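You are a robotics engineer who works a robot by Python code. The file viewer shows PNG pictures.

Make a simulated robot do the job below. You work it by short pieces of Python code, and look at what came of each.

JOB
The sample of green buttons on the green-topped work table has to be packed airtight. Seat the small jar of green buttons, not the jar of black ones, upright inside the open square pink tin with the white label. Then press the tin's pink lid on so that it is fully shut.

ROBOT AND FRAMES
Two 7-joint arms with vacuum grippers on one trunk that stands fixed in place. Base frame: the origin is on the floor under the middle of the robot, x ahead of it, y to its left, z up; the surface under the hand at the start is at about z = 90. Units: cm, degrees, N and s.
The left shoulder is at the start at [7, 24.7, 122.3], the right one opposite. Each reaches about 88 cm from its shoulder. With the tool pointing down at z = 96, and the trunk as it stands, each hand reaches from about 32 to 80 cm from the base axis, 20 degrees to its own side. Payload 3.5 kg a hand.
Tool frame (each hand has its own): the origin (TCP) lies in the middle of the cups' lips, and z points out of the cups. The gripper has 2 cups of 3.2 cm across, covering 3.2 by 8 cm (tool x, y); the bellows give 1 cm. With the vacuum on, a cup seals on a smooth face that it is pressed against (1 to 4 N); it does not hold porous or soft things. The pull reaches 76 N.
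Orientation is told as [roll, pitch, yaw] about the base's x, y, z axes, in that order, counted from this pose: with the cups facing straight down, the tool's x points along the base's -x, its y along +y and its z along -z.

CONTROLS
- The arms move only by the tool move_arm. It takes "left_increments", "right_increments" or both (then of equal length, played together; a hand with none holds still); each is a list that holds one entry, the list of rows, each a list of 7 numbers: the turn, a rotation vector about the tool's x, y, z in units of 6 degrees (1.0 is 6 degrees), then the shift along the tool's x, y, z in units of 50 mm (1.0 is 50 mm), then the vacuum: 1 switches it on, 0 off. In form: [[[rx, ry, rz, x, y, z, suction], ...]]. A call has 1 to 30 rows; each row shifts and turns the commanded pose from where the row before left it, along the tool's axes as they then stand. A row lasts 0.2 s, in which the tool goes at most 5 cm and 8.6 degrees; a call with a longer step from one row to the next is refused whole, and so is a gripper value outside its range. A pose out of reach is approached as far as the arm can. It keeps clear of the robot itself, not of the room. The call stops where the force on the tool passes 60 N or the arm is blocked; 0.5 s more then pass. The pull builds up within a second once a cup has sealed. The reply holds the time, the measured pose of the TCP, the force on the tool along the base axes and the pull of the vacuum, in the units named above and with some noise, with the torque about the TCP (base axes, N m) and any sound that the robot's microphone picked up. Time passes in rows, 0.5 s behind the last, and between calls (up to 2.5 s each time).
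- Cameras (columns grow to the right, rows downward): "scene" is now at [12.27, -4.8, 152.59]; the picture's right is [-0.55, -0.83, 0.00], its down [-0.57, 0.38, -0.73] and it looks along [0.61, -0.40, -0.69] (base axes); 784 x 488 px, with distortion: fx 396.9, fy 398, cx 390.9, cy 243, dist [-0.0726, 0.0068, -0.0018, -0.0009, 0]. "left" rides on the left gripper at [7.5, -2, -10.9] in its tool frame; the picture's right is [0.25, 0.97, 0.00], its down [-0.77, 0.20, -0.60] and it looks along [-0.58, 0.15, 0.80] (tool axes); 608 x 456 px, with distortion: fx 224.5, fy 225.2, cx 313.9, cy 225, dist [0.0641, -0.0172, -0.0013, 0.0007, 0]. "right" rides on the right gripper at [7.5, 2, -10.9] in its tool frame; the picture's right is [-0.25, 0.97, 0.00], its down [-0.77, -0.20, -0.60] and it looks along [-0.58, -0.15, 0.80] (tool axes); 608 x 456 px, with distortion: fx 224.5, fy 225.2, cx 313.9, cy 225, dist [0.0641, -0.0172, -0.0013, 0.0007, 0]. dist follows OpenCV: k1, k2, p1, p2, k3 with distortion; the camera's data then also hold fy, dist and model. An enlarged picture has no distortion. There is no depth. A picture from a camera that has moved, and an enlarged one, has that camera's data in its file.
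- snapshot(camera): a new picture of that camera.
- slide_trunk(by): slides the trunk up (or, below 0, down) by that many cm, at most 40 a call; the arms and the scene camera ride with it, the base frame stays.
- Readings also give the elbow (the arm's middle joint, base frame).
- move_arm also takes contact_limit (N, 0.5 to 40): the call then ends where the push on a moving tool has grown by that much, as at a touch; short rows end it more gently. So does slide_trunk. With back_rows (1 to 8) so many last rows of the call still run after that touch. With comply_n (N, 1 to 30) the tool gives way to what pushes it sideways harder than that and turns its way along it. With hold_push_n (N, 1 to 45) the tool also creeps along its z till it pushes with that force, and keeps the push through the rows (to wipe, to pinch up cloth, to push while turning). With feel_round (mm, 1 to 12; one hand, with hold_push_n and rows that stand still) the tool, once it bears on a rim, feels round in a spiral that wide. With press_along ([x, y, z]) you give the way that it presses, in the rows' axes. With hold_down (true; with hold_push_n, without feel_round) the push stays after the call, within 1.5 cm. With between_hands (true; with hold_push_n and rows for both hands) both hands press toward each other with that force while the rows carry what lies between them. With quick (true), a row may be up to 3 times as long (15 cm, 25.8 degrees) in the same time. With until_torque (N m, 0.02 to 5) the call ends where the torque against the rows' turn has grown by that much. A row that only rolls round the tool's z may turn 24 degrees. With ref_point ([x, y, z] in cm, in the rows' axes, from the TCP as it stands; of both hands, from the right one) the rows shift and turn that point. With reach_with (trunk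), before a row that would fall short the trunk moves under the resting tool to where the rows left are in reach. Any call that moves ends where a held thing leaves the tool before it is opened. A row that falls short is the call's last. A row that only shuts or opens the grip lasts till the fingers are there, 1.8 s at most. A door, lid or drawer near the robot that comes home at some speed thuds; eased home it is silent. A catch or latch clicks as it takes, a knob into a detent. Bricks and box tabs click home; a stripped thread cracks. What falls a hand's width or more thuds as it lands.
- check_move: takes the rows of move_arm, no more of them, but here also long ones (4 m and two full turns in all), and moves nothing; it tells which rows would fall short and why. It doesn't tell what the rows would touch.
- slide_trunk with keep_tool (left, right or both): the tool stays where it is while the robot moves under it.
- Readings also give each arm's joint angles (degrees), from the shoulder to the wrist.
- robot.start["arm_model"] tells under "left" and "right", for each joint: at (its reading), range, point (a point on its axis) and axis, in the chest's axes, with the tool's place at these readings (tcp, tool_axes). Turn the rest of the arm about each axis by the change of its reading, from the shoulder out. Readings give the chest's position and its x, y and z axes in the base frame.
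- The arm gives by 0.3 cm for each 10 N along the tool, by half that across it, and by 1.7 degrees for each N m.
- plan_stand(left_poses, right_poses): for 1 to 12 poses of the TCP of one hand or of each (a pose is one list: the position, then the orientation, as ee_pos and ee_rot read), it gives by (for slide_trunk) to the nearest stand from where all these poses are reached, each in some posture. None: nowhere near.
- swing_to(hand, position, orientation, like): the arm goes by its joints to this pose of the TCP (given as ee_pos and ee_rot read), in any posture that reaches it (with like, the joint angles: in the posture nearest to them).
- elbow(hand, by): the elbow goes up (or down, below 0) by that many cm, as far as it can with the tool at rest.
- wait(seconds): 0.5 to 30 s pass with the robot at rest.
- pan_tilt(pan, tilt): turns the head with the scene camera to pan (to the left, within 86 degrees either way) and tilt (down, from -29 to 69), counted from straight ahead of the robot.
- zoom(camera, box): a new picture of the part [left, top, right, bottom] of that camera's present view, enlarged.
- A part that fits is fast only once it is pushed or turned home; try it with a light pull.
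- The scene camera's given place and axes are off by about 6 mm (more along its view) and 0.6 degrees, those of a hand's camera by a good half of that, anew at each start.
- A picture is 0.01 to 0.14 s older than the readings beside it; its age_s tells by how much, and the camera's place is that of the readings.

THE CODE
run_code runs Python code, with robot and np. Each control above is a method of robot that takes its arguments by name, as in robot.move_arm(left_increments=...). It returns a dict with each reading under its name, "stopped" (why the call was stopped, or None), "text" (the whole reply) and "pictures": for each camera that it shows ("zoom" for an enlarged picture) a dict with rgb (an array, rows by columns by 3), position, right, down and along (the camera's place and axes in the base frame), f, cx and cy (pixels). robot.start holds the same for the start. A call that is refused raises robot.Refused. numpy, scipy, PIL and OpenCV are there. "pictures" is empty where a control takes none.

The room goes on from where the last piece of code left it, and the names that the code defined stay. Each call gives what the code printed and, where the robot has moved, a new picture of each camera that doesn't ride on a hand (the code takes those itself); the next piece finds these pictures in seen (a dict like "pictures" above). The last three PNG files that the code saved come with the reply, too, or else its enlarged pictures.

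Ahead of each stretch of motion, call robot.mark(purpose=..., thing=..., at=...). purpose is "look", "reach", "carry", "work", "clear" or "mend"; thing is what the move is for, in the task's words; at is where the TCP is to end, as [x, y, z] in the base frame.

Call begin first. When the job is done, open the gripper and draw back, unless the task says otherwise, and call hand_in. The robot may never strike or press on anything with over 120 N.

Request:
begin()

```text
The code runs in /workdir/runs/start0.
clock: 0.0
left_ee_pos: [45.79, -1.8, 120.44]
left_ee_rot: [0.0, 0.0, 0.0]
left_contact_force: [-0.1, 0.4, 0.1]
left_wrist_torque: [-0.01, -0.01, 0.03]
left_pull: 0.1
left_joint angles: [146.0, -1.2, 58.9, 94.4, 52.0, -53.4, 8.4]
left_elbow: [28.27, 21.15, 150.84]
right_ee_pos: [41.43, -48.09, 120.95]
right_ee_rot: [0.0, 0.0, 0.0]
right_contact_force: [0.1, -0.2, 0.3]
right_wrist_torque: [0.01, -0.03, 0.01]
right_pull: 0.1
right_joint angles: [156.9, -2.2, -52.0, 107.8, -34.1, -54.0, -20.5]
right_elbow: [22.91, -26.05, 154.43]
trunk travel left (down, up): [-71.9, 12.1]
chest position: [0.07, -0.02, 122.32]
chest axes: [[1.0, 0.0004, -0.0001], [-0.0004, 1.0, 0.0001], [0.0001, -0.0001, 1.0]]
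head pan, tilt: [-33.4, 43.4]
at 0 s; pictures: scene
```

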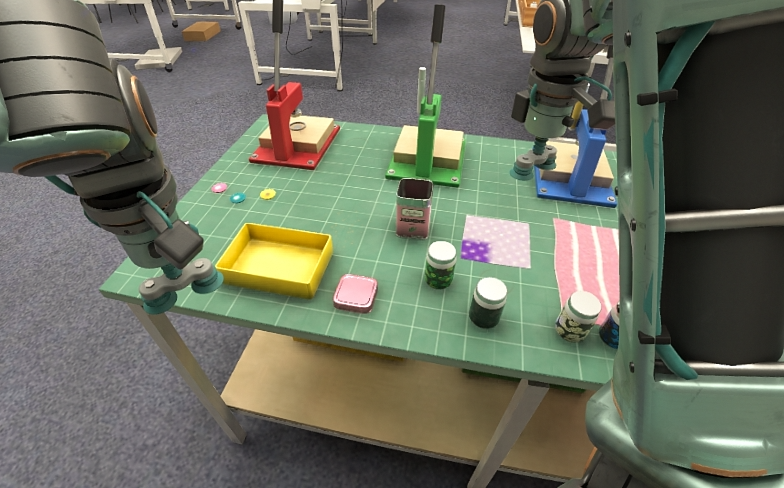

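```python
from PIL import Image
import cv2
print(robot.start.keys())
s=robot.start['pictures']['scene']
print({k:v for k,v in s.items() if k!='rgb'})
def save(p,name):
    Image.fromarray(p['rgb']).save(name)
z1=robot.zoom(camera='scene',box=[320,160,530,340])
print(z1['text'])
save(z1['pictures']['zoom'],'z1.png')
print({k:v for k,v in z1['pictures']['zoom'].items() if k!='rgb'})
sl=robot.snapshot(camera='left');sr=robot.snapshot(camera='right')
save(sl['pictures']['left'],'l.png');save(sr['pictures']['right'],'r.png')
print(robot.start['arm_model'])
```

```text
dict_keys(['stopped', 'text', 'clock', 'left_ee_pos', 'left_ee_rot', 'left_contact_force', 'left_wrist_torque', 'left_pull', 'left_joint angles', 'left_elbow', 'right_ee_pos', 'right_ee_rot', 'right_contact_force', 'right_wrist_torque', 'right_pull', 'right_joint angles', 'right_elbow', 'trunk travel left (down, up)', 'chest position', 'chest axes', 'head pan, tilt', 'pictures', 'arm_model'])
{'position': array([ 12.27,  -4.8 , 152.59]), 'right': array([-0.5504, -0.8349,  0.    ]), 'down': array([-0.5735,  0.3781, -0.7268]), 'along': array([ 0.6068, -0.4   , -0.6869]), 'f': 396.9, 'cx': 390.9, 'cy': 243.0, 'fy': 398.0, 'dist': array([-0.0726,  0.0068, -0.0018, -0.0009,  0.    ]), 'model': 'radial', 'age_s': 0.032}
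2.68 times; it has an f, cx and cy of its own
{'position': array([ 12.27,  -4.8 , 152.59]), 'right': array([-0.5504, -0.8349,  0.    ]), 'down': array([-0.5735,  0.3781, -0.7268]), 'along': array([ 0.6068, -0.4   , -0.6869]), 'f': 1065.0, 'cx': 298.2, 'cy': 224.4, 'age_s': 0.032}
{'left': {'at': [146.04, -1.2, 58.91, 94.44, 52.03, -53.44, 8.42], 'range': [[-66.0, 170.0], [-23.0, 147.0], [-147.0, 147.0], [2.0, 144.0], [-84.0, 84.0], [-115.0, 115.0], [-172.0, 172.0]], 'point': [[6.98, 17.44, 0.01], [6.98, 24.69, 0.01], [12.97, 24.46, 8.89], [28.23, 21.28, 28.69], [39.63, -0.81, 21.8], [45.81, -1.72, 17.17], [45.81, -1.72, 11.67]], 'axis': [[0.0, -1.0, 0.0001], [-0.8295, 0.0001, 0.5585], [-0.5584, 0.0209, -0.8293], [0.7164, 0.5162, -0.4694], [0.5892, -0.0871, 0.8033], [-0.146, -0.9893, -0.0002], [-0.0002, -0.0002, 1.0]], 'slides': [False, False, False, False, False, False, False], 'tcp': [45.81, -1.71, -1.83], 'tool_axes': [[-1.0, -0.0004, -0.0002], [-0.0004, 1.0, 0.0002], [0.0002, 0.0002, -1.0]]}, 'right': {'at': [156.93, -2.2, -51.98, 107.84, -34.11, -54.04, -20.51], 'range': [[-66.0, 170.0], [-23.0, 147.0], [-147.0, 147.0], [2.0, 144.0], [-84.0, 84.0], [-115.0, 115.0], [-172.0, 172.0]], 'point': [[6.98, -17.4, 0.01], [6.98, -24.66, 0.01], [11.18, -24.24, 9.86], [22.77, -25.73, 32.19], [35.51, -45.86, 22.29], [41.39, -48.07, 17.74], [41.39, -48.08, 12.24]], 'axis': [[0.0, -1.0, 0.0001], [0.9201, 0.0, -0.3918], [0.3915, 0.0384, 0.9194], [0.7156, 0.6154, -0.3304], [-0.5499, 0.2046, -0.8098], [-0.3509, -0.9364, 0.0017], [0.0, -0.0018, -1.0]], 'slides': [False, False, False, False, False, False, False], 'tcp': [41.39, -48.1, -1.26], 'tool_axes': [[-1.0, 0.0006, 0.0], [0.0006, 1.0, -0.0018], [0.0, -0.0018, -1.0]]}}
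at 0 s; pictures: z1.png, l.png, r.png
```

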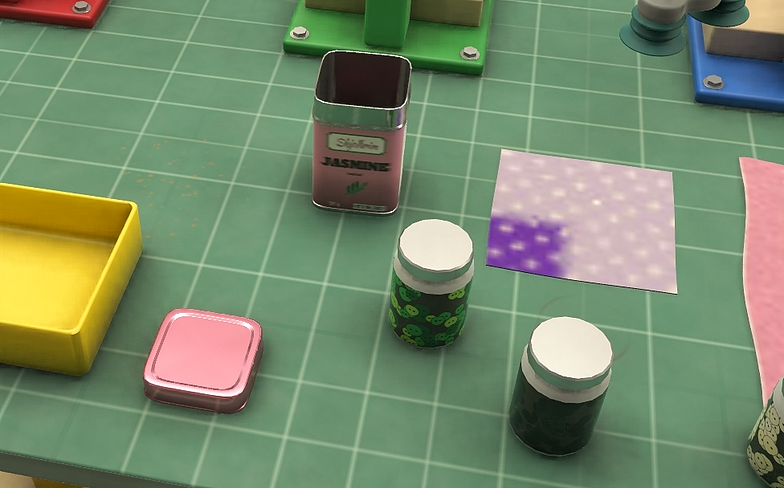

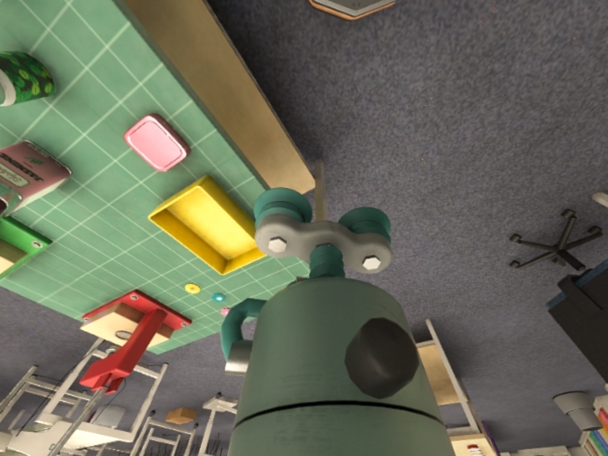

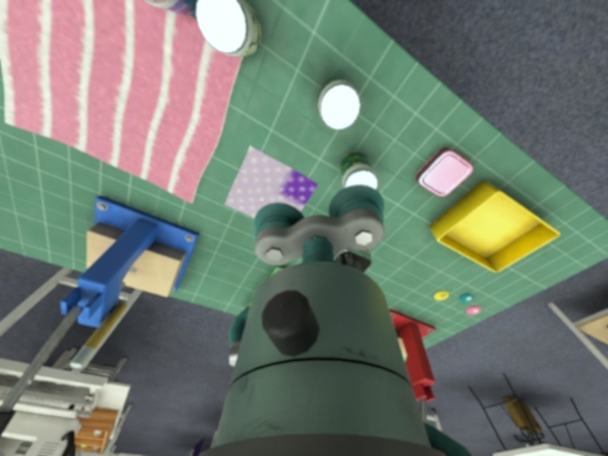

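```python
P={}
def zm(name,cam,box):
    r=robot.zoom(camera=cam,box=box)
    p=r['pictures']['zoom'];P[name]=p
    save(p,name+'.png');print(name,r['text'],p['rgb'].shape,{k:v for k,v in p.items() if k!='rgb'})
    return p
zm('s_tin','scene',[365,170,465,245])
zm('s_jar','scene',[390,228,490,303])
zm('s_lid','scene',[306,255,406,330])
```

```text
s_tin 6.51 times; it has an f, cx and cy of its own (488, 784, 3) {'position': array([ 12.27,  -4.8 , 152.59]), 'right': array([-0.5504, -0.8349,  0.    ]), 'down': array([-0.5735,  0.3781, -0.7268]), 'along': array([ 0.6068, -0.4   , -0.6869]), 'f': 2581.9, 'cx': 234.1, 'cy': 475.2, 'age_s': 0.032}
s_jar 6.48 times; it has an f, cx and cy of its own (488, 784, 3) {'position': array([ 12.27,  -4.8 , 152.59]), 'right': array([-0.5504, -0.8349,  0.    ]), 'down': array([-0.5735,  0.3781, -0.7268]), 'along': array([ 0.6068, -0.4   , -0.6869]), 'f': 2572.4, 'cx': 71.2, 'cy': 97.3, 'age_s': 0.032}
s_lid 6.47 times; it has an f, cx and cy of its own (488, 784, 3) {'position': array([ 12.27,  -4.8 , 152.59]), 'right': array([-0.5504, -0.8349,  0.    ]), 'down': array([-0.5735,  0.3781, -0.7268]), 'along': array([ 0.6068, -0.4   , -0.6869]), 'f': 2569.3, 'cx': 619.5, 'cy': -77.8, 'age_s': 0.032}
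at 0 s; pictures: s_tin.png, s_jar.png, s_lid.png
```

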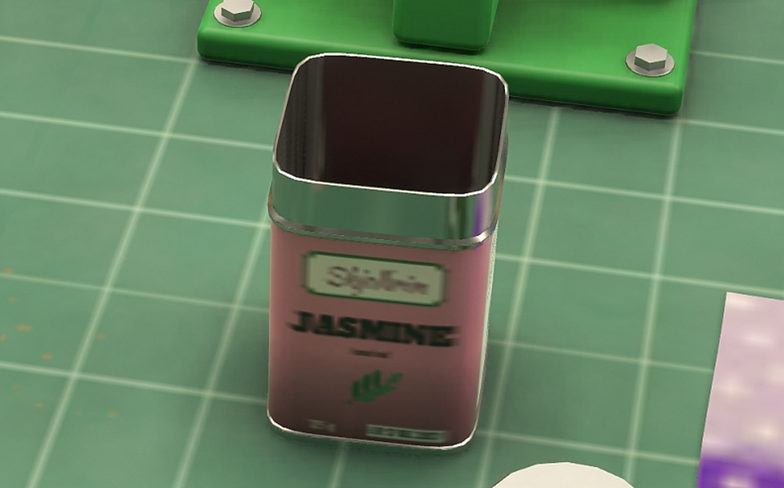

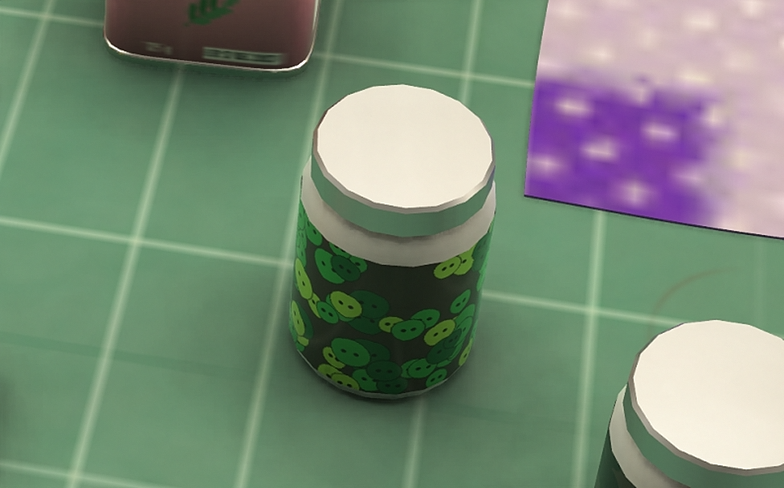

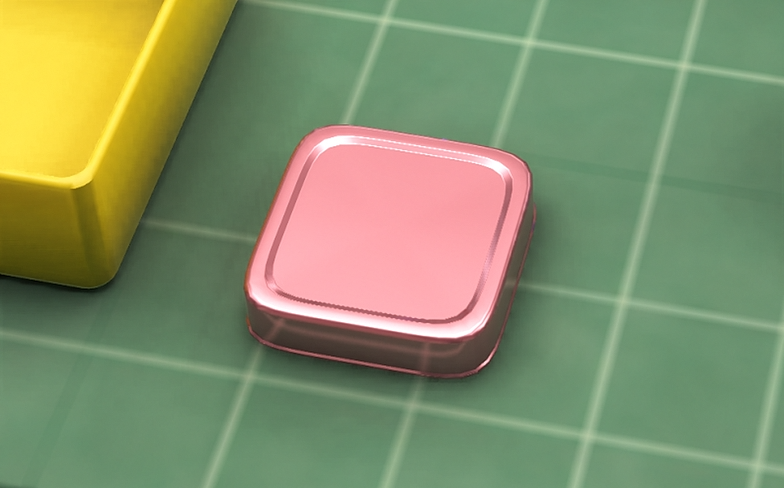

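```python
zm('r_jar','right',[290,70,490,220])
zm('l_lid','left',[0,40,220,230])
zm('l_tin','left',[0,125,100,225])
for k in ('left','right'):
    p=(sl if k=='left' else sr)['pictures'][k];P[k+'0']=p
    print({k:v for k,v in p.items() if k!='rgb'})
P['s0']=s
```

```text
r_jar 3.12 times; it has an f, cx and cy of its own (454, 608, 3) {'position': array([ 34.06, -46.16, 131.85]), 'right': array([ 0.2532,  0.9674, -0.0016]), 'down': array([ 0.7704, -0.2006,  0.6052]), 'along': array([ 0.5852, -0.1545, -0.7961]), 'f': 700.2, 'cx': 75.2, 'cy': 468.8, 'age_s': 0.03}
l_lid 2.49 times; it has an f, cx and cy of its own (454, 608, 3) {'position': array([ 38.32,  -3.68, 131.32]), 'right': array([-2.524e-01,  9.676e-01, -4.000e-04]), 'down': array([0.7708, 0.2013, 0.6046]), 'along': array([ 0.585 ,  0.1522, -0.7966]), 'f': 560.1, 'cx': 759.6, 'cy': 441.3, 'age_s': 0.025}
l_tin 4.76 times; it has an f, cx and cy of its own (454, 608, 3) {'position': array([ 38.32,  -3.68, 131.32]), 'right': array([-2.524e-01,  9.676e-01, -4.000e-04]), 'down': array([0.7708, 0.2013, 0.6046]), 'along': array([ 0.585 ,  0.1522, -0.7966]), 'f': 1068.9, 'cx': 1449.7, 'cy': 452.0, 'age_s': 0.025}
{'position': array([ 38.32,  -3.68, 131.32]), 'right': array([-2.524e-01,  9.676e-01, -4.000e-04]), 'down': array([0.7708, 0.2013, 0.6046]), 'along': array([ 0.585 ,  0.1522, -0.7966]), 'f': 224.5, 'cx': 313.9, 'cy': 225.0, 'fy': 225.2, 'dist': array([ 0.0641, -0.0172, -0.0013,  0.0007,  0.    ]), 'model': 'radial', 'age_s': 0.025}
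{'position': array([ 34.06, -46.16, 131.85]), 'right': array([ 0.2532,  0.9674, -0.0016]), 'down': array([ 0.7704, -0.2006,  0.6052]), 'along': array([ 0.5852, -0.1545, -0.7961]), 'f': 224.5, 'cx': 313.9, 'cy': 225.0, 'fy': 225.2, 'dist': array([ 0.0641, -0.0172, -0.0013,  0.0007,  0.    ]), 'model': 'radial', 'age_s': 0.03}
at 0 s; pictures: r_jar.png, l_lid.png, l_tin.png
```

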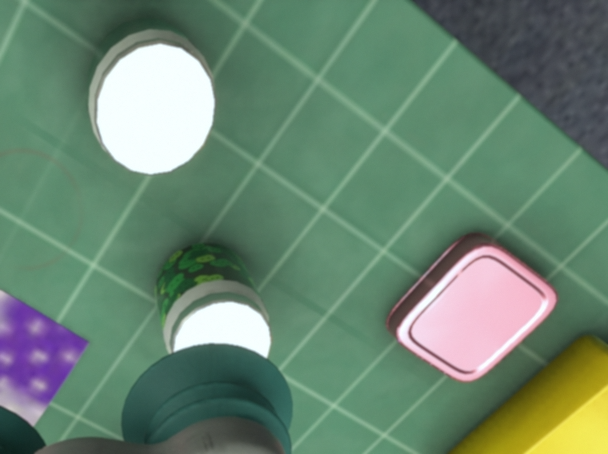

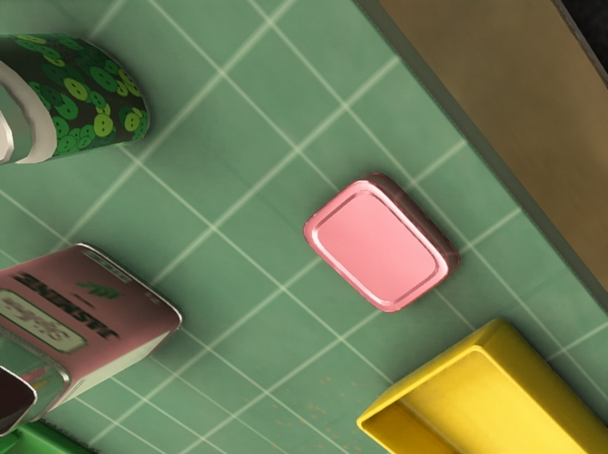

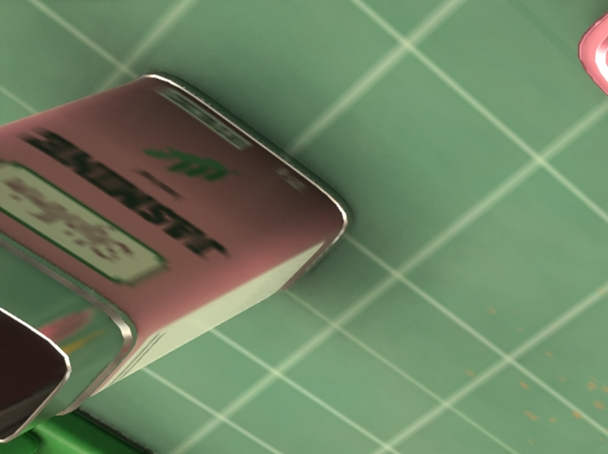

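```python
def ray(p,uv):
    uv=np.array(uv,float)
    if 'dist' in p:
        K=np.array([[p['f'],0,p['cx']],[0,p.get('fy',p['f']),p['cy']],[0,0,1]])
        xy=cv2.undistortPointsIter(uv.reshape(1,1,2),K,np.array(p['dist']),None,None,(3,50,1e-9)).ravel()
    else:
        xy=(uv-[p['cx'],p['cy']])/p['f']
    d=p['right']*xy[0]+p['down']*xy[1]+p['along']
    return np.array(p['position'],float),d/np.linalg.norm(d)
def onz(p,uv,z):
    o,d=ray(p,uv);return o+d*(z-o[2])/d[2]
def proj(p,X):
    X=np.atleast_2d(np.array(X,float))-p['position']
    c=np.stack([X@p['right'],X@p['down'],X@p['along']],1)
    if 'dist' in p:
        K=np.array([[p['f'],0,p['cx']],[0,p.get('fy',p['f']),p['cy']],[0,0,1]])
        return cv2.projectPoints(c,np.zeros(3),np.zeros(3),K,np.array(p['dist']))[0].reshape(-1,2)
    return c[:,:2]/c[:,2:]*p['f']+[p['cx'],p['cy']]
def tri(*obs):
    A=np.zeros((3,3));b=np.zeros(3);R=[]
    for p,uv in obs:
        o,d=ray(p,uv);M=np.eye(3)-np.outer(d,d);A+=M;b+=M@o;R.append((o,M))
    X=np.linalg.solve(A,b)
    return X,[float(np.linalg.norm(M@(X-o)).round(2)) for o,M in R]
np.set_printoptions(precision=2,suppress=True)
print('lid',tri((P['s_lid'],(390,230)),(P['r_jar'],(476,313)),(P['l_lid'],(376,246))))
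print('blackjar',tri((P['s0'],(491,290)),(P['r_jar'],(155,107))))
print('greenjar',tri((P['s_jar'],(404,147)),(P['r_jar'],(222,343))))
for z in (90,):
    print('tin base',[onz(P['s_tin'],uv,z) for uv in [(285,434),(455,447)]])
    print('jar base',onz(P['s_jar'],(380,400),z))
for z in (99,100,101,102):
    print(z,[onz(P['s_tin'],uv,z) for uv in [(295,180),(465,194),(320,54),(480,66),(282,115),(504,135)]])
```

```text
lid (array([ 58.16, -26.85,  91.5 ]), [0.37, 0.13, 0.46])
blackjar (array([ 40.38, -44.45,  98.45]), [0.19, 0.19])
greenjar (array([ 52.29, -43.08,  98.99]), [0.07, 0.07])
tin base [array([ 68.35, -43.96,  90.  ]), array([ 64.44, -48.64,  90.  ])]
jar base [ 50.62 -41.73  90.  ]
99 [array([ 70.79, -45.89,  99.  ]), array([ 66.94, -50.29,  99.  ]), array([ 76.58, -50.95,  99.  ]), array([ 72.76, -55.37,  99.  ]), array([ 74.2 , -47.66,  99.  ]), array([ 68.91, -53.49,  99.  ])]
100 [array([ 69.7 , -45.12, 100.  ]), array([ 65.92, -49.44, 100.  ]), array([ 75.38, -50.09, 100.  ]), array([ 71.63, -54.42, 100.  ]), array([ 73.04, -46.86, 100.  ]), array([ 67.86, -52.58, 100.  ])]
101 [array([ 68.61, -44.35, 101.  ]), array([ 64.9 , -48.59, 101.  ]), array([ 74.18, -49.23, 101.  ]), array([ 70.5 , -53.48, 101.  ]), array([ 71.89, -46.06, 101.  ]), array([ 66.8 , -51.67, 101.  ])]
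102 [array([ 67.52, -43.59, 102.  ]), array([ 63.88, -47.74, 102.  ]), array([ 72.98, -48.37, 102.  ]), array([ 69.37, -52.53, 102.  ]), array([ 70.73, -45.26, 102.  ]), array([ 65.74, -50.77, 102.  ])]
at 0 s; pictures: none, as the robot has not moved
```

```python
def ortho(p,x0,x1,y0,y1,z,res=0.1):
    xs=np.arange(x1,x0,-res);ys=np.arange(y1,y0,-res)
    X,Y=np.meshgrid(xs,ys,indexing='ij')
    pts=np.stack([X.ravel(),Y.ravel(),np.full(X.size,z)],1)
    uv=proj(p,pts).astype(np.float32).reshape(X.shape+(2,))
    return cv2.remap(p['rgb'],uv[...,0],uv[...,1],cv2.INTER_CUBIC)
import io,contextlib
def zq(name,cam,box):
    r=robot.zoom(camera=cam,box=box);P[name]=r['pictures']['zoom'];return P[name]
zq('sA','scene',[160,130,420,330]);zq('sB','scene',[340,170,620,390])
zq('lA','left',[0,0,260,195]);zq('lB','left',[0,150,260,345])
zq('rA','right',[200,0,450,200]);zq('rB','right',[360,90,608,330]);zq('rC','right',[0,100,280,320])
ims=[ortho(P[k],25,95,-75,-5,90,0.14) for k in ('s0','left0','right0')]
Image.fromarray(np.hstack(ims)).save('o.png')
```

```text
at 0 s; pictures: o.png
```

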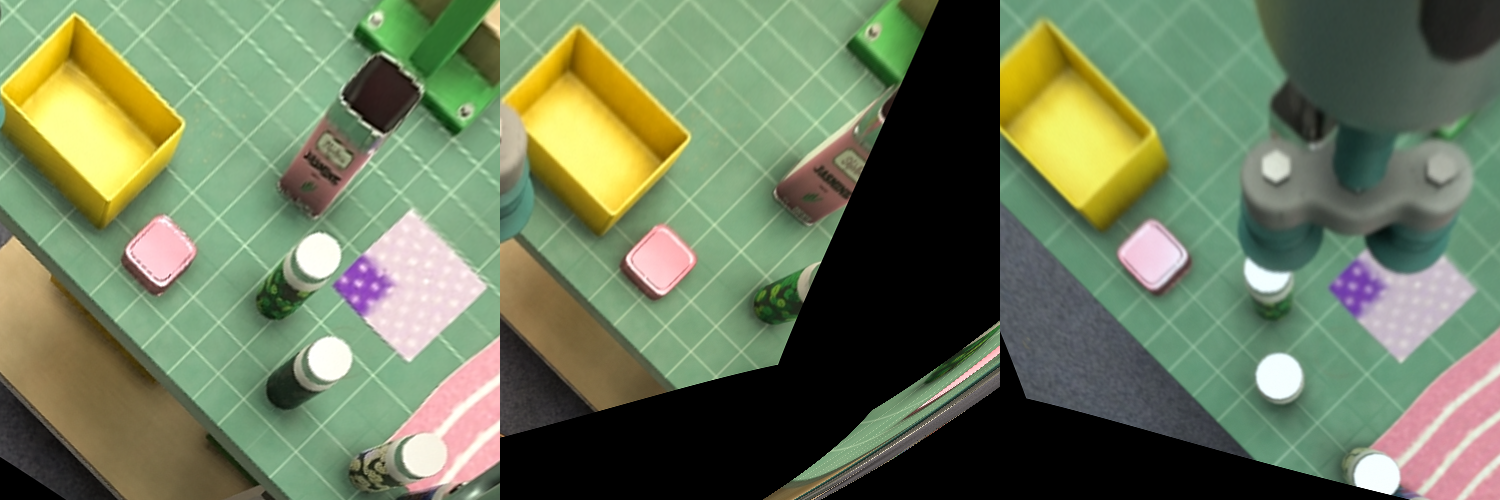

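```python
from scipy import ndimage as ni
from scipy.optimize import least_squares
from scipy.spatial.transform import Rotation as Rot
def greenmask(rgb):
    hsv=cv2.cvtColor(rgb,cv2.COLOR_RGB2HSV)
    return (hsv[...,0]>45)&(hsv[...,0]<85)&(hsv[...,1]>25)&(hsv[...,1]<125)&(hsv[...,2]>85)
def ridgepts(p,sig=1.5,z=90):
    g=p['rgb'].astype(float).mean(2)
    Hxx=ni.gaussian_filter(g,sig,order=(0,2));Hyy=ni.gaussian_filter(g,sig,order=(2,0));Hxy=ni.gaussian_filter(g,sig,order=(1,1))
    gx=ni.gaussian_filter(g,sig,order=(0,1));gy=ni.gaussian_filter(g,sig,order=(1,0))
    t=(Hxx+Hyy)/2;d=np.sqrt(((Hxx-Hyy)/2)**2+Hxy**2);l=t-d;l2=t+d
    ang=0.5*np.arctan2(2*Hxy,Hxx-Hyy)+np.pi/2
    nx,ny=np.cos(ang),np.sin(ang)
    off=-(gx*nx+gy*ny)/np.minimum(l,-1e-6)
    m=ni.binary_erosion(greenmask(cv2.GaussianBlur(p['rgb'],(0,0),1)),iterations=5)
    ok=m&(l*sig**2<-2.5)&(np.abs(l2)<0.3*np.abs(l))&(np.abs(off)<0.55)
    v,u=np.nonzero(ok)
    return np.stack([u+(off*nx)[ok],v+(off*ny)[ok]],1)
def rays(p,uv):
    uv=np.array(uv,float).reshape(-1,2)
    if 'dist' in p:
        K=np.array([[p['f'],0,p['cx']],[0,p.get('fy',p['f']),p['cy']],[0,0,1]])
        xy=cv2.undistortPointsIter(uv.reshape(-1,1,2),K,np.array(p['dist']),None,None,(3,50,1e-9)).reshape(-1,2)
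    else: xy=(uv-[p['cx'],p['cy']])/p['f']
    return xy[:,:1]*p['right']+xy[:,1:]*p['down']+p['along']
def onzs(p,uv,z):
    d=rays(p,uv);o=np.array(p['position']);return o+d*((z-o[2])/d[:,2:])
RP={}
for k in ['sA','sB','lA','lB','rA','rB','rC']:
    RP[k]=ridgepts(P[k],2.0 if k[0]=='r' else 1.5)
    X=onzs(P[k],RP[k],90)[:,:2]
    best=[]
    for a0 in (-45,45):
        b=(0,)
        for a in np.arange(a0-10,a0+10,0.2):
            u=(X-[58,-36])@[np.cos(np.radians(a)),np.sin(np.radians(a))]
            for sp in np.arange(4.5,6.5,0.02):
                c=np.exp(2j*np.pi*u/sp).mean()
                if abs(c)>b[0]: b=(abs(c),a,sp,np.angle(c)/2/np.pi*sp)
        best.append(np.round(b,2))
    print(k,len(X),best)
```

```text
sA 6323 [array([  0.53, -45.4 ,   5.14,  -0.88]), array([ 0.35, 45.  ,  5.12, -0.3 ])]
sB 5551 [array([  0.51, -45.4 ,   5.12,  -0.81]), array([ 0.33, 44.8 ,  5.12, -0.32])]
lA 2635 [array([  0.49, -44.8 ,   4.98,  -1.69]), array([ 0.41, 44.6 ,  5.08, -0.46])]
lB 4741 [array([  0.6, -44.6,   5. ,  -1.6]), array([ 0.29, 45.2 ,  5.  , -0.45])]
rA 2773 [array([  0.41, -45.6 ,   4.9 ,  -1.04]), array([ 0.49, 44.4 ,  4.96, -0.34])]
rB 4336 [array([  0.29, -45.4 ,   4.9 ,  -0.99]), array([ 0.55, 44.6 ,  4.96, -0.31])]
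rC 3789 [array([  0.54, -45.6 ,   4.92,  -1.05]), array([ 0.27, 45.  ,  4.94, -0.51])]
at 0 s; pictures: none, as the robot has not moved
```

```python
def corr(p,e):
    # e: shift (cam axes, cm) + rotvec (cam axes, deg)
    q=dict(p);R=np.stack([p['right'],p['down'],p['along']],1)
    U,_,Vt=np.linalg.svd(R);R=U@Vt
    q['position']=np.array(p['position'])+R@e[:3]
    R2=R@Rot.from_rotvec(np.radians(e[3:6])).as_matrix()
    q['right'],q['down'],q['along']=R2.T
    return q
ci={'s':0,'l':1,'r':2}
def gridres(X,g):
    a=np.radians(g[0]);sp=g[1]
    u=(X[:,:2]-[58,-36])@[np.cos(a),np.sin(a)]-g[2];v=(X[:,:2]-[58,-36])@[-np.sin(a),np.cos(a)]-g[3]
    ru=u-np.round(u/sp)*sp;rv=v-np.round(v/sp)*sp
    return np.where(np.abs(ru)<np.abs(rv),ru,rv)
prior=np.array([.4,.4,1.0,.4,.4,.4]+[.22,.22,.4,.22,.22,.22]*2)
def res(x,rad,w=1/0.05/6):
    out=[]
    for k in RP:
        e=x[5+6*ci[k[0]]:11+6*ci[k[0]]]
        X=onzs(corr(P[k],e),RP[k][SEL[k]],x[4])
        out.append(gridres(X,x[:4])*w)
    out.append(x[5:]/prior)
    return np.concatenate(out)
x=np.r_[-45.2,5.0,-1.1,-0.35,90,np.zeros(18)]
def rob(f,x,n,scale):
    def ff(x):
        r=f(x);r[:-n]=np.sign(r[:-n])*np.sqrt(np.log1p((r[:-n]/scale)**2))*scale;return r
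    return least_squares(ff,x)
for rad,sc in ((12,1.0),(20,0.6),(30,0.3),(42,0.15)):
    SEL={k:np.nonzero(np.linalg.norm(onzs(P[k],RP[k],90)[:,:2]-[58,-36],axis=1)<rad)[0][::3] for k in RP}
    for k in RP:
        if len(SEL[k])==0: SEL[k]=np.array([0])
    r=rob(lambda x:res(x,rad),x,18,sc);x=r.x
    rr=res(x,rad)[:-18]*0.3
    print(rad,x[:5],x[5:].reshape(3,6),np.median(np.abs(rr)))
C=np.linalg.inv(r.jac.T@r.jac);print(np.sqrt(np.diag(C)))
xcal=x.copy()
```

```text
12 [-44.75   5.    -1.5   -0.3   90.08] [[-0.4   0.39  1.2  -0.06  0.17 -0.23]
 [-0.16 -0.06  0.31 -0.23 -0.19 -0.08]
 [ 0.01  0.07 -0.81  0.09  0.03 -0.18]] 0.040319006744680586
20 [-45.04   4.99  -1.7   -0.4   90.03] [[-0.32  0.34  1.35 -0.28  0.17 -0.18]
 [-0.2  -0.1   0.38 -0.09 -0.18  0.14]
 [ 0.08  0.09 -0.91  0.29  0.02 -0.39]] 0.04351800885146062
30 [-45.05   4.98  -1.63  -0.38  90.13] [[-0.21  0.35  1.46 -0.2   0.08 -0.17]
 [-0.19  0.01  0.33 -0.09 -0.21  0.12]
 [ 0.06 -0.   -0.82  0.1   0.1  -0.35]] 0.04783556893821662
42 [-45.06   5.01  -1.45  -0.33  89.83] [[-0.17  0.42  1.29 -0.18  0.05 -0.17]
 [-0.14  0.03  0.36 -0.13 -0.15  0.14]
 [ 0.01  0.03 -0.78  0.1  -0.02 -0.38]] 0.05115853523655468
[0.14 0.04 0.27 0.2  0.42 0.2  0.18 0.34 0.05 0.12 0.1  0.2  0.16 0.27
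 0.08 0.1  0.12 0.21 0.16 0.27 0.08 0.1  0.12]
at 0 s; pictures: none, as the robot has not moved
```

```python
zq('r_cup','right',[235,165,405,295]);save(P['r_cup'],'r_cup.png')
zq('s_rg','scene',[480,75,630,190]);save(P['s_rg'],'s_rg.png')
zq('s_lg','scene',[70,170,270,330]);save(P['s_lg'],'s_lg.png')
for k in RP:
    e=x[5+6*ci[k[0]]:11+6*ci[k[0]]]
    X=onzs(corr(P[k],e),RP[k][SEL[k]],x[4]);print(k,np.median(np.abs(gridres(X,x[:4]))))
```

```text
sA 0.04244624536943142
sB 0.044362137640841404
lA 0.035388234904377924
lB 0.06174315109709738
rA 0.05279712448146334
rB 0.053887153723575665
rC 0.10960023891863724
at 0 s; pictures: r_cup.png, s_rg.png, s_lg.png
```

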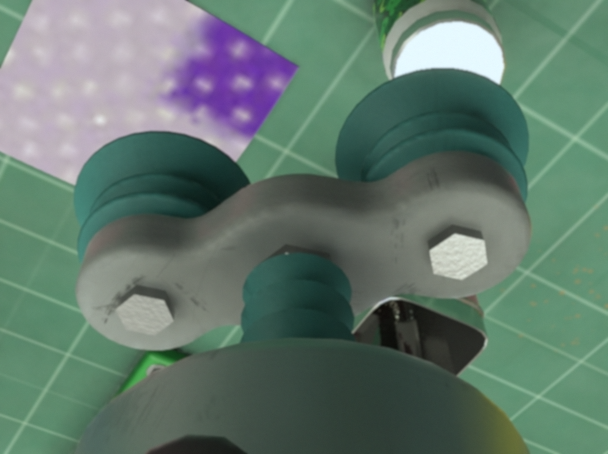

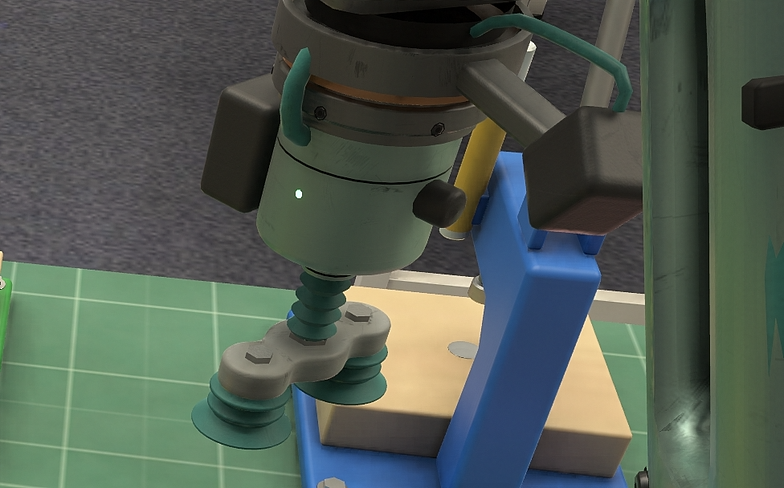

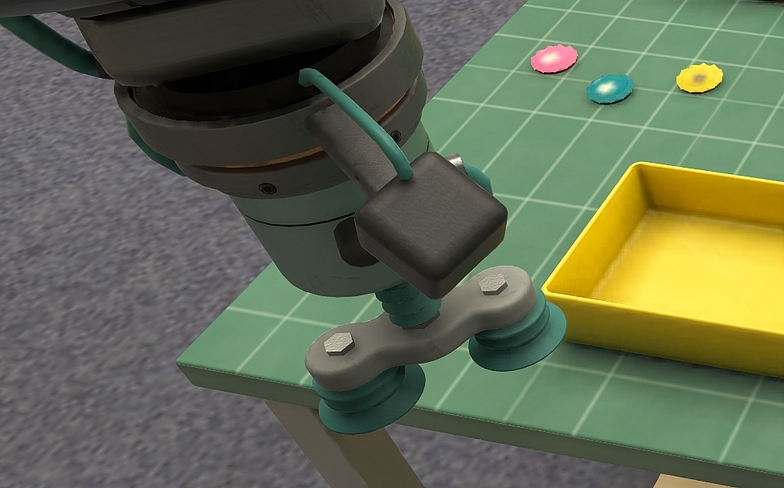

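```python
R0=np.diag([-1.,1,-1])
def Rtool(rot): return Rot.from_euler('xyz',rot,degrees=True).as_matrix()@R0
E={'s':xcal[5:11],'l':xcal[11:17],'r':xcal[17:23]}
def cp(k): return corr(P[k],E[k[0]])
def circ(c,r,n=72,R=np.eye(3)):
    t=np.linspace(0,2*np.pi,n,endpoint=False)
    return np.array(c)+np.stack([r*np.cos(t),r*np.sin(t),0*t],1)@R.T
def rsq(c,w,rc,yaw,n=8,w2=None):
    w2=w if w2 is None else w2
    pts=[]
    cs=[(w/2-rc,w2/2-rc),(-w/2+rc,w2/2-rc),(-w/2+rc,-w2/2+rc),(w/2-rc,-w2/2+rc)]
    for i in range(4):
        a=np.linspace(i*np.pi/2,(i+1)*np.pi/2,n)
        arc=np.array(cs[i])+rc*np.stack([np.cos(a),np.sin(a)],1);pts.append(arc)
        nx=np.array(cs[(i+1)%4])+rc*np.array([np.cos(a[-1]),np.sin(a[-1])])
        pts.append(np.linspace(arc[-1],nx,2*n+2)[1:-1])
    q=np.vstack(pts);a=np.radians(yaw)
    q=q@np.array([[np.cos(a),np.sin(a)],[-np.sin(a),np.cos(a)]])
    return np.array(c)+np.c_[q,np.zeros(len(q))]
def draw(p,curves,name=None,sc=1,pts=None):
    im=cv2.resize(p['rgb'],None,fx=sc,fy=sc,interpolation=cv2.INTER_CUBIC).copy()
    cols=[(255,0,0),(0,0,255),(255,255,0),(0,255,255),(255,0,255)]
    for i,c in enumerate(curves):
        uv=(proj(p,c)+0.5)*sc-0.5
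        for u in uv:
            if np.all(np.abs(u)<5000): cv2.circle(im,(int(round(u[0]*16)),int(round(u[1]*16))),14,cols[i%5],-1,cv2.LINE_AA,4)
    if pts is not None:
        for u in (np.array(pts)+0.5)*sc-0.5: cv2.circle(im,(int(round(u[0]*16)),int(round(u[1]*16))),14,(0,255,0),-1,cv2.LINE_AA,4)
    if name: Image.fromarray(im).save(name)
    return im
def cups(pos,rot):
    R=Rtool(rot);return [circ(np.array(pos)+R@[0,y,0],1.6,48,R) for y in (2.4,-2.4)]
st=robot.start
draw(cp('r_cup'),cups(st['right_ee_pos'],st['right_ee_rot']),'a.png',1.5,pts=np.vstack([proj(P['r_cup'],c) for c in cups(st['right_ee_pos'],st['right_ee_rot'])]))
draw(cp('s_rg'),cups(st['right_ee_pos'],st['right_ee_rot']),'b.png',1.5)
draw(cp('s_lg'),cups(st['left_ee_pos'],st['left_ee_rot']),'c.png',1.5);
```

```text
at 0 s; pictures: a.png, b.png, c.png
```

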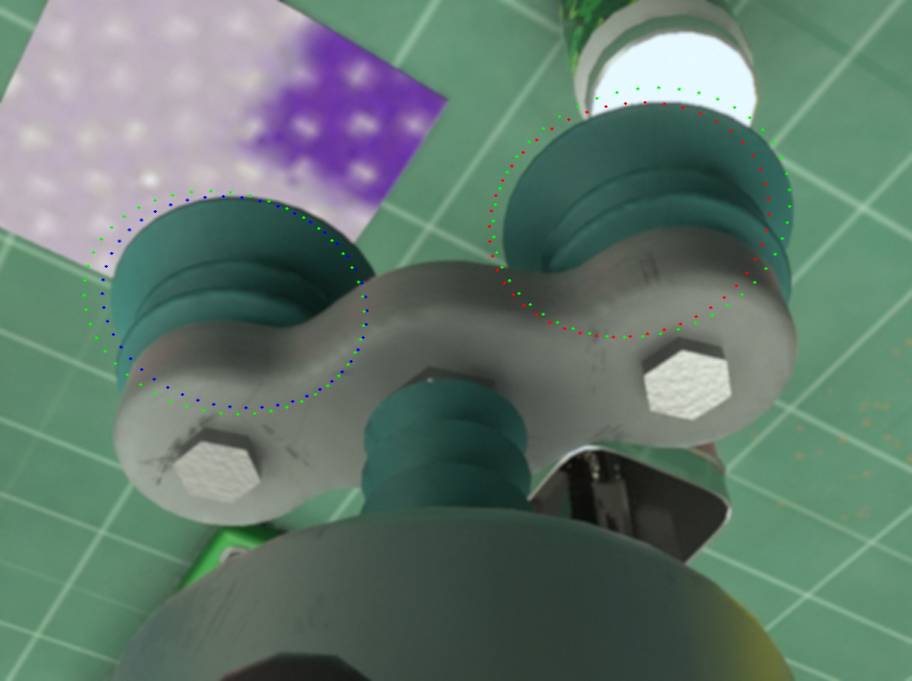

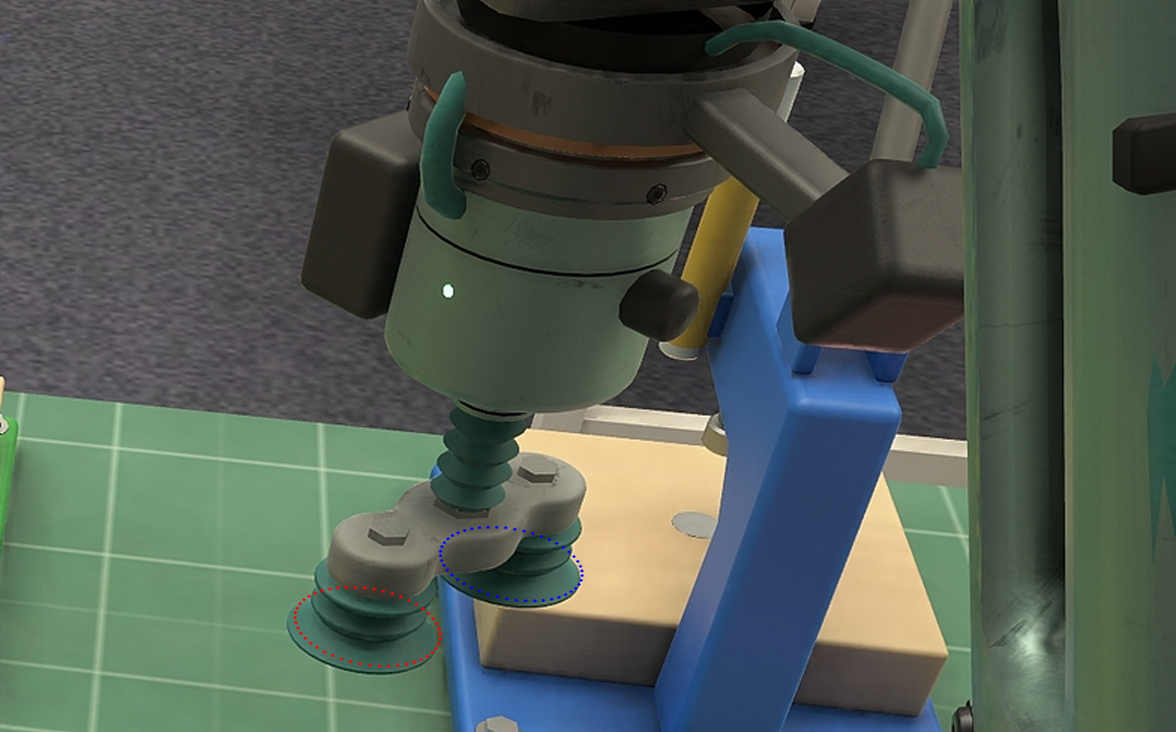

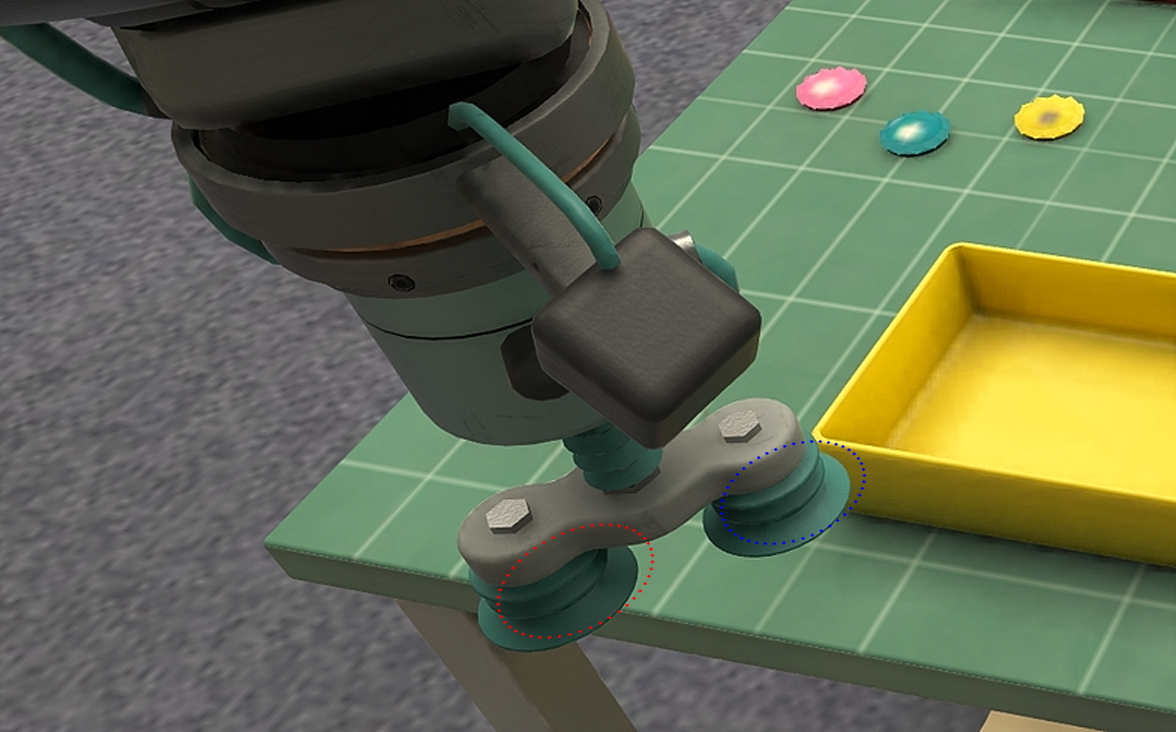

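```python
zq('l_cup','left',[235,165,405,295]);draw(P['l_cup'],[],'a.png',1.5)
zq('s_rg2','scene',[495,130,585,190]);draw(P['s_rg2'],[],'b.png',1.5)
zq('s_lg2','scene',[125,245,235,320]);draw(P['s_lg2'],[],'c.png',1.5);
```

```text
at 0 s; pictures: a.png, b.png, c.png
```

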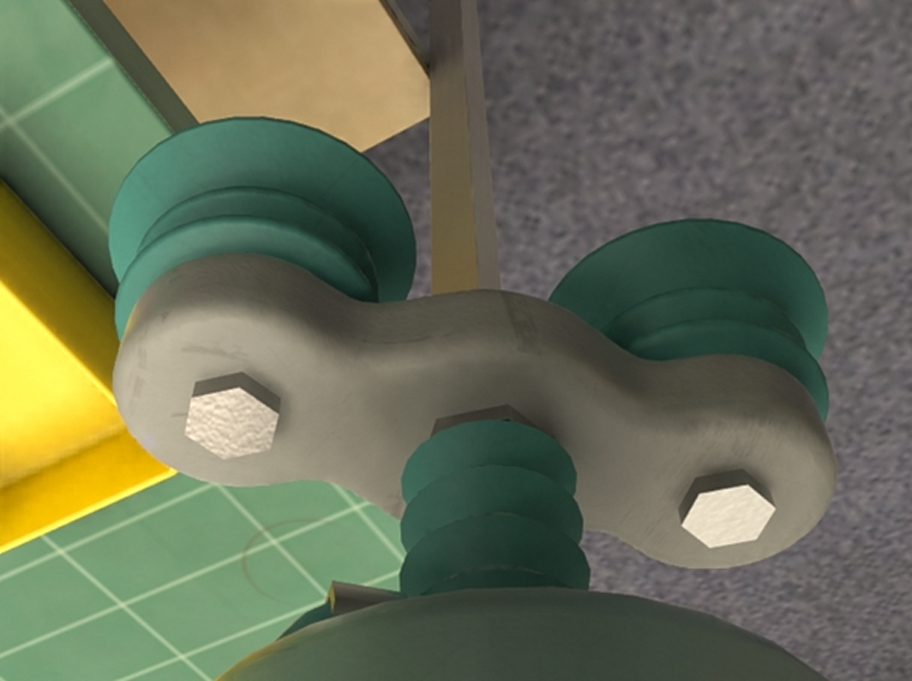

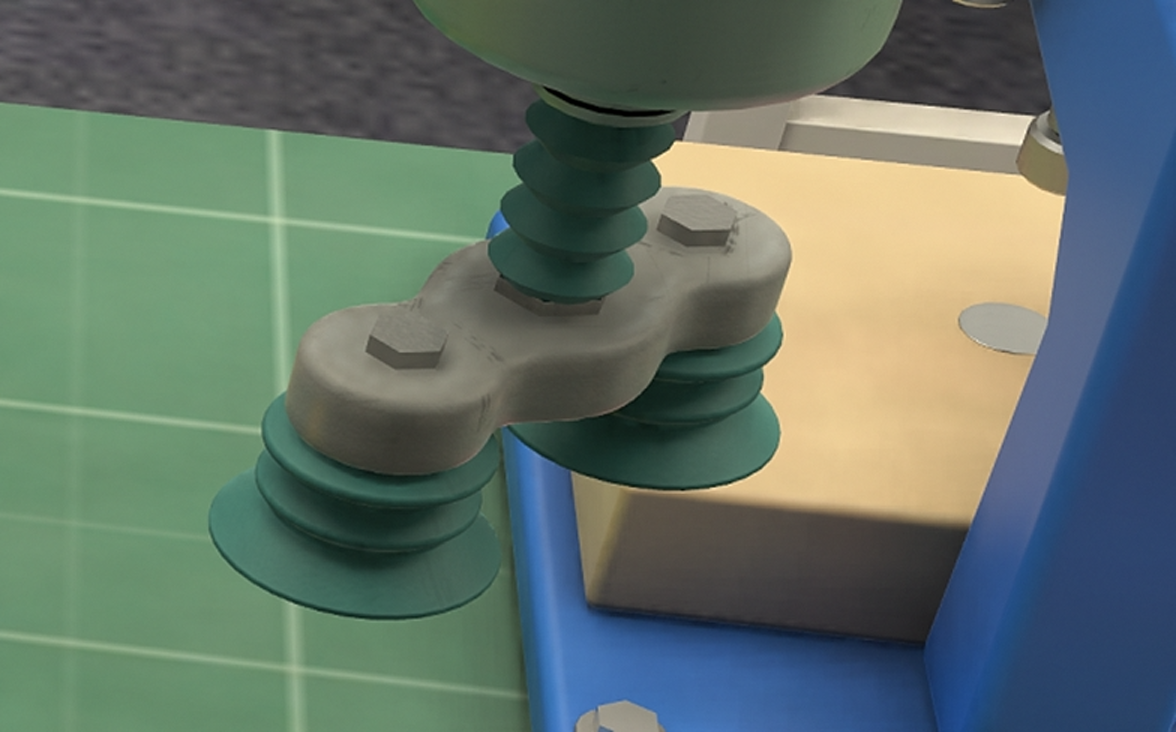

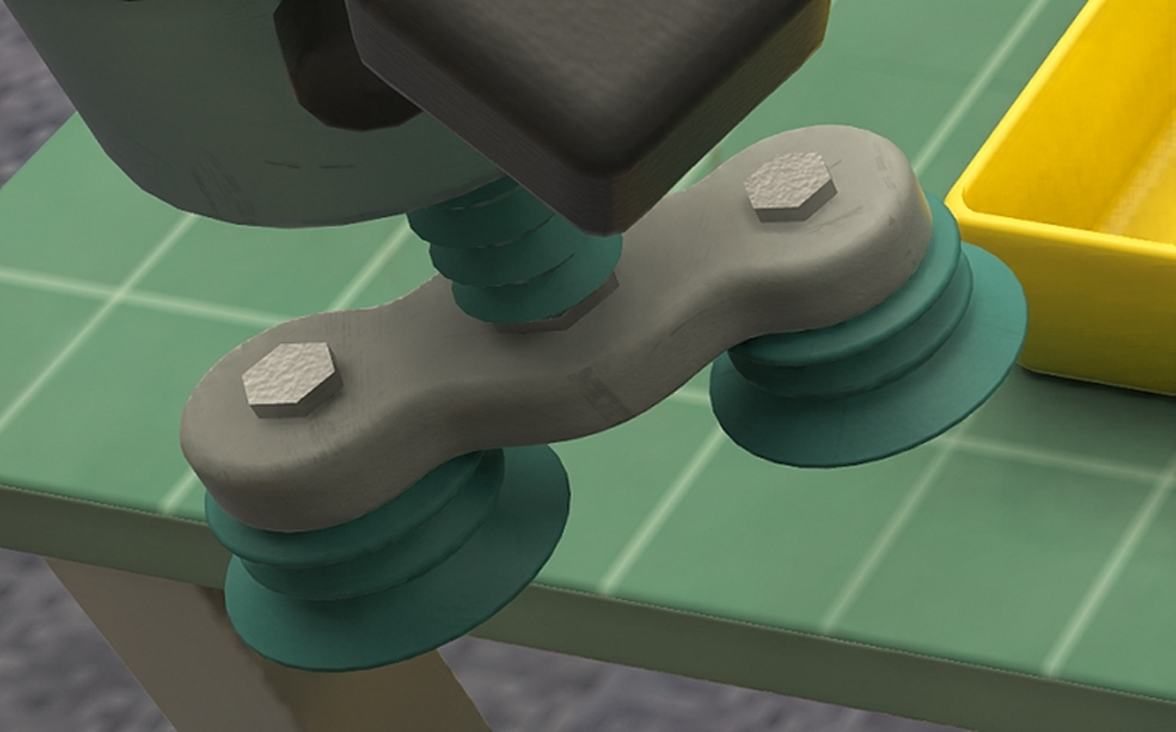

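```python
def un(pts,sc=1.5): return (np.array(pts,float)+0.5)/sc-0.5
CU=[('l_cup','left',-2.4,un([(109,235),(122,185),(160,143),(245,117),(320,132),(380,172),(410,220),(415,255)])),
('l_cup','left',2.4,un([(555,292),(600,249),(650,225),(700,219),(760,231),(808,266),(827,312)])),
('r_cup','right',2.4,un([(503,240),(515,190),(560,137),(610,110),(660,102),(720,112),(770,150),(793,205)])),
('r_cup','right',-2.4,un([(111,295),(130,243),(180,206),(232,196),(290,206),(340,235),(372,272)])),
('s_rg2','right',2.4,un([(209,520),(222,487),(225,559),(280,598),(380,619),(450,609),(490,583),(502,552)])),
('s_rg2','right',-2.4,un([(520,440),(570,469),(620,484),(675,490),(730,484),(768,462),(780,432)])),
('s_lg2','left',2.4,un([(225,598),(240,638),(280,663),(335,671),(410,659),(480,624),(540,566),(570,497),(556,454)])),
('s_lg2','left',-2.4,un([(710,390),(730,435),(780,462),(830,467),(900,453),(960,419),(1010,366),(1027,312),(1005,263)]))]
def curvedist(p,curve,uv):
    c=proj(p,curve);a=c;b=np.roll(c,-1,0);d=b-a;L=(d**2).sum(1)+1e-12
    w=np.array(uv)[:,None]-a;t=np.clip((w*d).sum(2)/L,0,1);e=w-t[...,None]*d
    D=np.linalg.norm(e,axis=2);i=D.argmin(1);k=np.arange(len(uv))
    return D[k,i]*np.sign(d[i,0]*e[k,i,1]-d[i,1]*e[k,i,0])
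def fs(p,f):
    q=dict(p);q['f']=p['f']*(1+f)
    if 'fy' in p:q['fy']=p['fy']*(1+f)
    return q
def handerr(p,pos,h):
    q=dict(p);R=Rot.from_rotvec(np.radians(h[3:])).as_matrix()
    q['position']=np.array(pos)+h[:3]+R@(p['position']-np.array(pos))
    for k in('right','down','along'):q[k]=R@p[k]
    return q
# x: 0-4 grid, 5-22 cam errs, 23-25 focal, 26-37 hand pose noise, 38 cup z, 39 cup r
def camx(k,x):
    i=ci[k[0]];p=fs(corr(P[k],x[5+6*i:11+6*i]),x[23+i])
    if i: p=handerr(p,st[['','left','right'][i]+'_ee_pos'],x[20+6*i:26+6*i])
    return p
def mkres(fp):
  pr=np.r_[prior,[fp]*3,[.04]*3,[.08]*3,[.04]*3,[.08]*3,0.1,0.02]
  def res2(x):
    out=[]
    for k in RP:
        X=onzs(camx(k,x),RP[k][SEL[k]],x[4]);out.append(gridres(X,x[:4])/0.3)
    for k,h,y,uv in CU:
        i=ci[h[0]];he=x[20+6*i:26+6*i]
        R=Rot.from_rotvec(np.radians(he[3:])).as_matrix()@Rtool(st[h+'_ee_rot'])
        out.append(curvedist(camx(k,x),circ(np.array(st[h+'_ee_pos'])+he[:3]+R@[0,y,x[38]],1.6+x[39],96,R),uv)/1.0)
    out.append(x[5:]/pr)
    return np.concatenate(out)
  return res2
nc=sum(len(c[3]) for c in CU)
for fp in (1e-5,0.005):
    res2=mkres(fp)
    r=rob(res2,np.r_[xcal,np.zeros(17)],35+nc,0.15);x2=r.x
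    rr=res2(x2)
    print(fp,r.cost,x2[:5],'\n',x2[5:23].reshape(3,6),x2[23:26]*100,x2[26:],np.median(np.abs(rr[:-35-nc]))*0.3,rr[-35-nc:-35].std())
    print(np.sqrt(np.diag(np.linalg.inv(r.jac.T@r.jac)))[:23])
    if fp<1e-3: xA=x2.copy()
    else: xB=x2.copy()
```

```text
1e-05 111.21129749906932 [-44.96   4.98  -1.42  -0.62  90.11] 
 [[ 0.1   0.03  1.53 -0.34  0.04 -0.22]
 [-0.63 -0.29  0.16 -0.2  -0.03  0.05]
 [-0.2  -0.03 -0.64  0.03  0.09 -0.42]] [ 0.  0. -0.] [ 0.02  0.   -0.04 -0.03 -0.04  0.05 -0.02 -0.    0.04 -0.03  0.01  0.02
 -0.03  0.04] 0.05304878759239529 0.6584640796371531
[0.07 0.01 0.06 0.05 0.12 0.06 0.08 0.08 0.04 0.06 0.05 0.02 0.06 0.08
 0.09 0.09 0.07 0.02 0.06 0.08 0.09 0.09 0.07]
0.005 110.5591324330788 [-44.95   4.97  -1.43  -0.64  90.14] 
 [[ 0.08  0.04  1.41 -0.33  0.06 -0.22]
 [-0.62 -0.3   0.12 -0.2  -0.1   0.05]
 [-0.2  -0.03 -0.64  0.04  0.09 -0.42]] [0.28 0.3  0.03] [ 0.02  0.   -0.03 -0.04 -0.05  0.04 -0.02 -0.    0.03 -0.02  0.01  0.02
 -0.03  0.04] 0.05443209791400161 0.6495806371535088
[0.07 0.01 0.07 0.05 0.13 0.07 0.08 0.12 0.04 0.06 0.05 0.02 0.06 0.09
 0.09 0.1  0.07 0.02 0.06 0.08 0.09 0.09 0.07]
at 0 s; pictures: none, as the robot has not moved
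```

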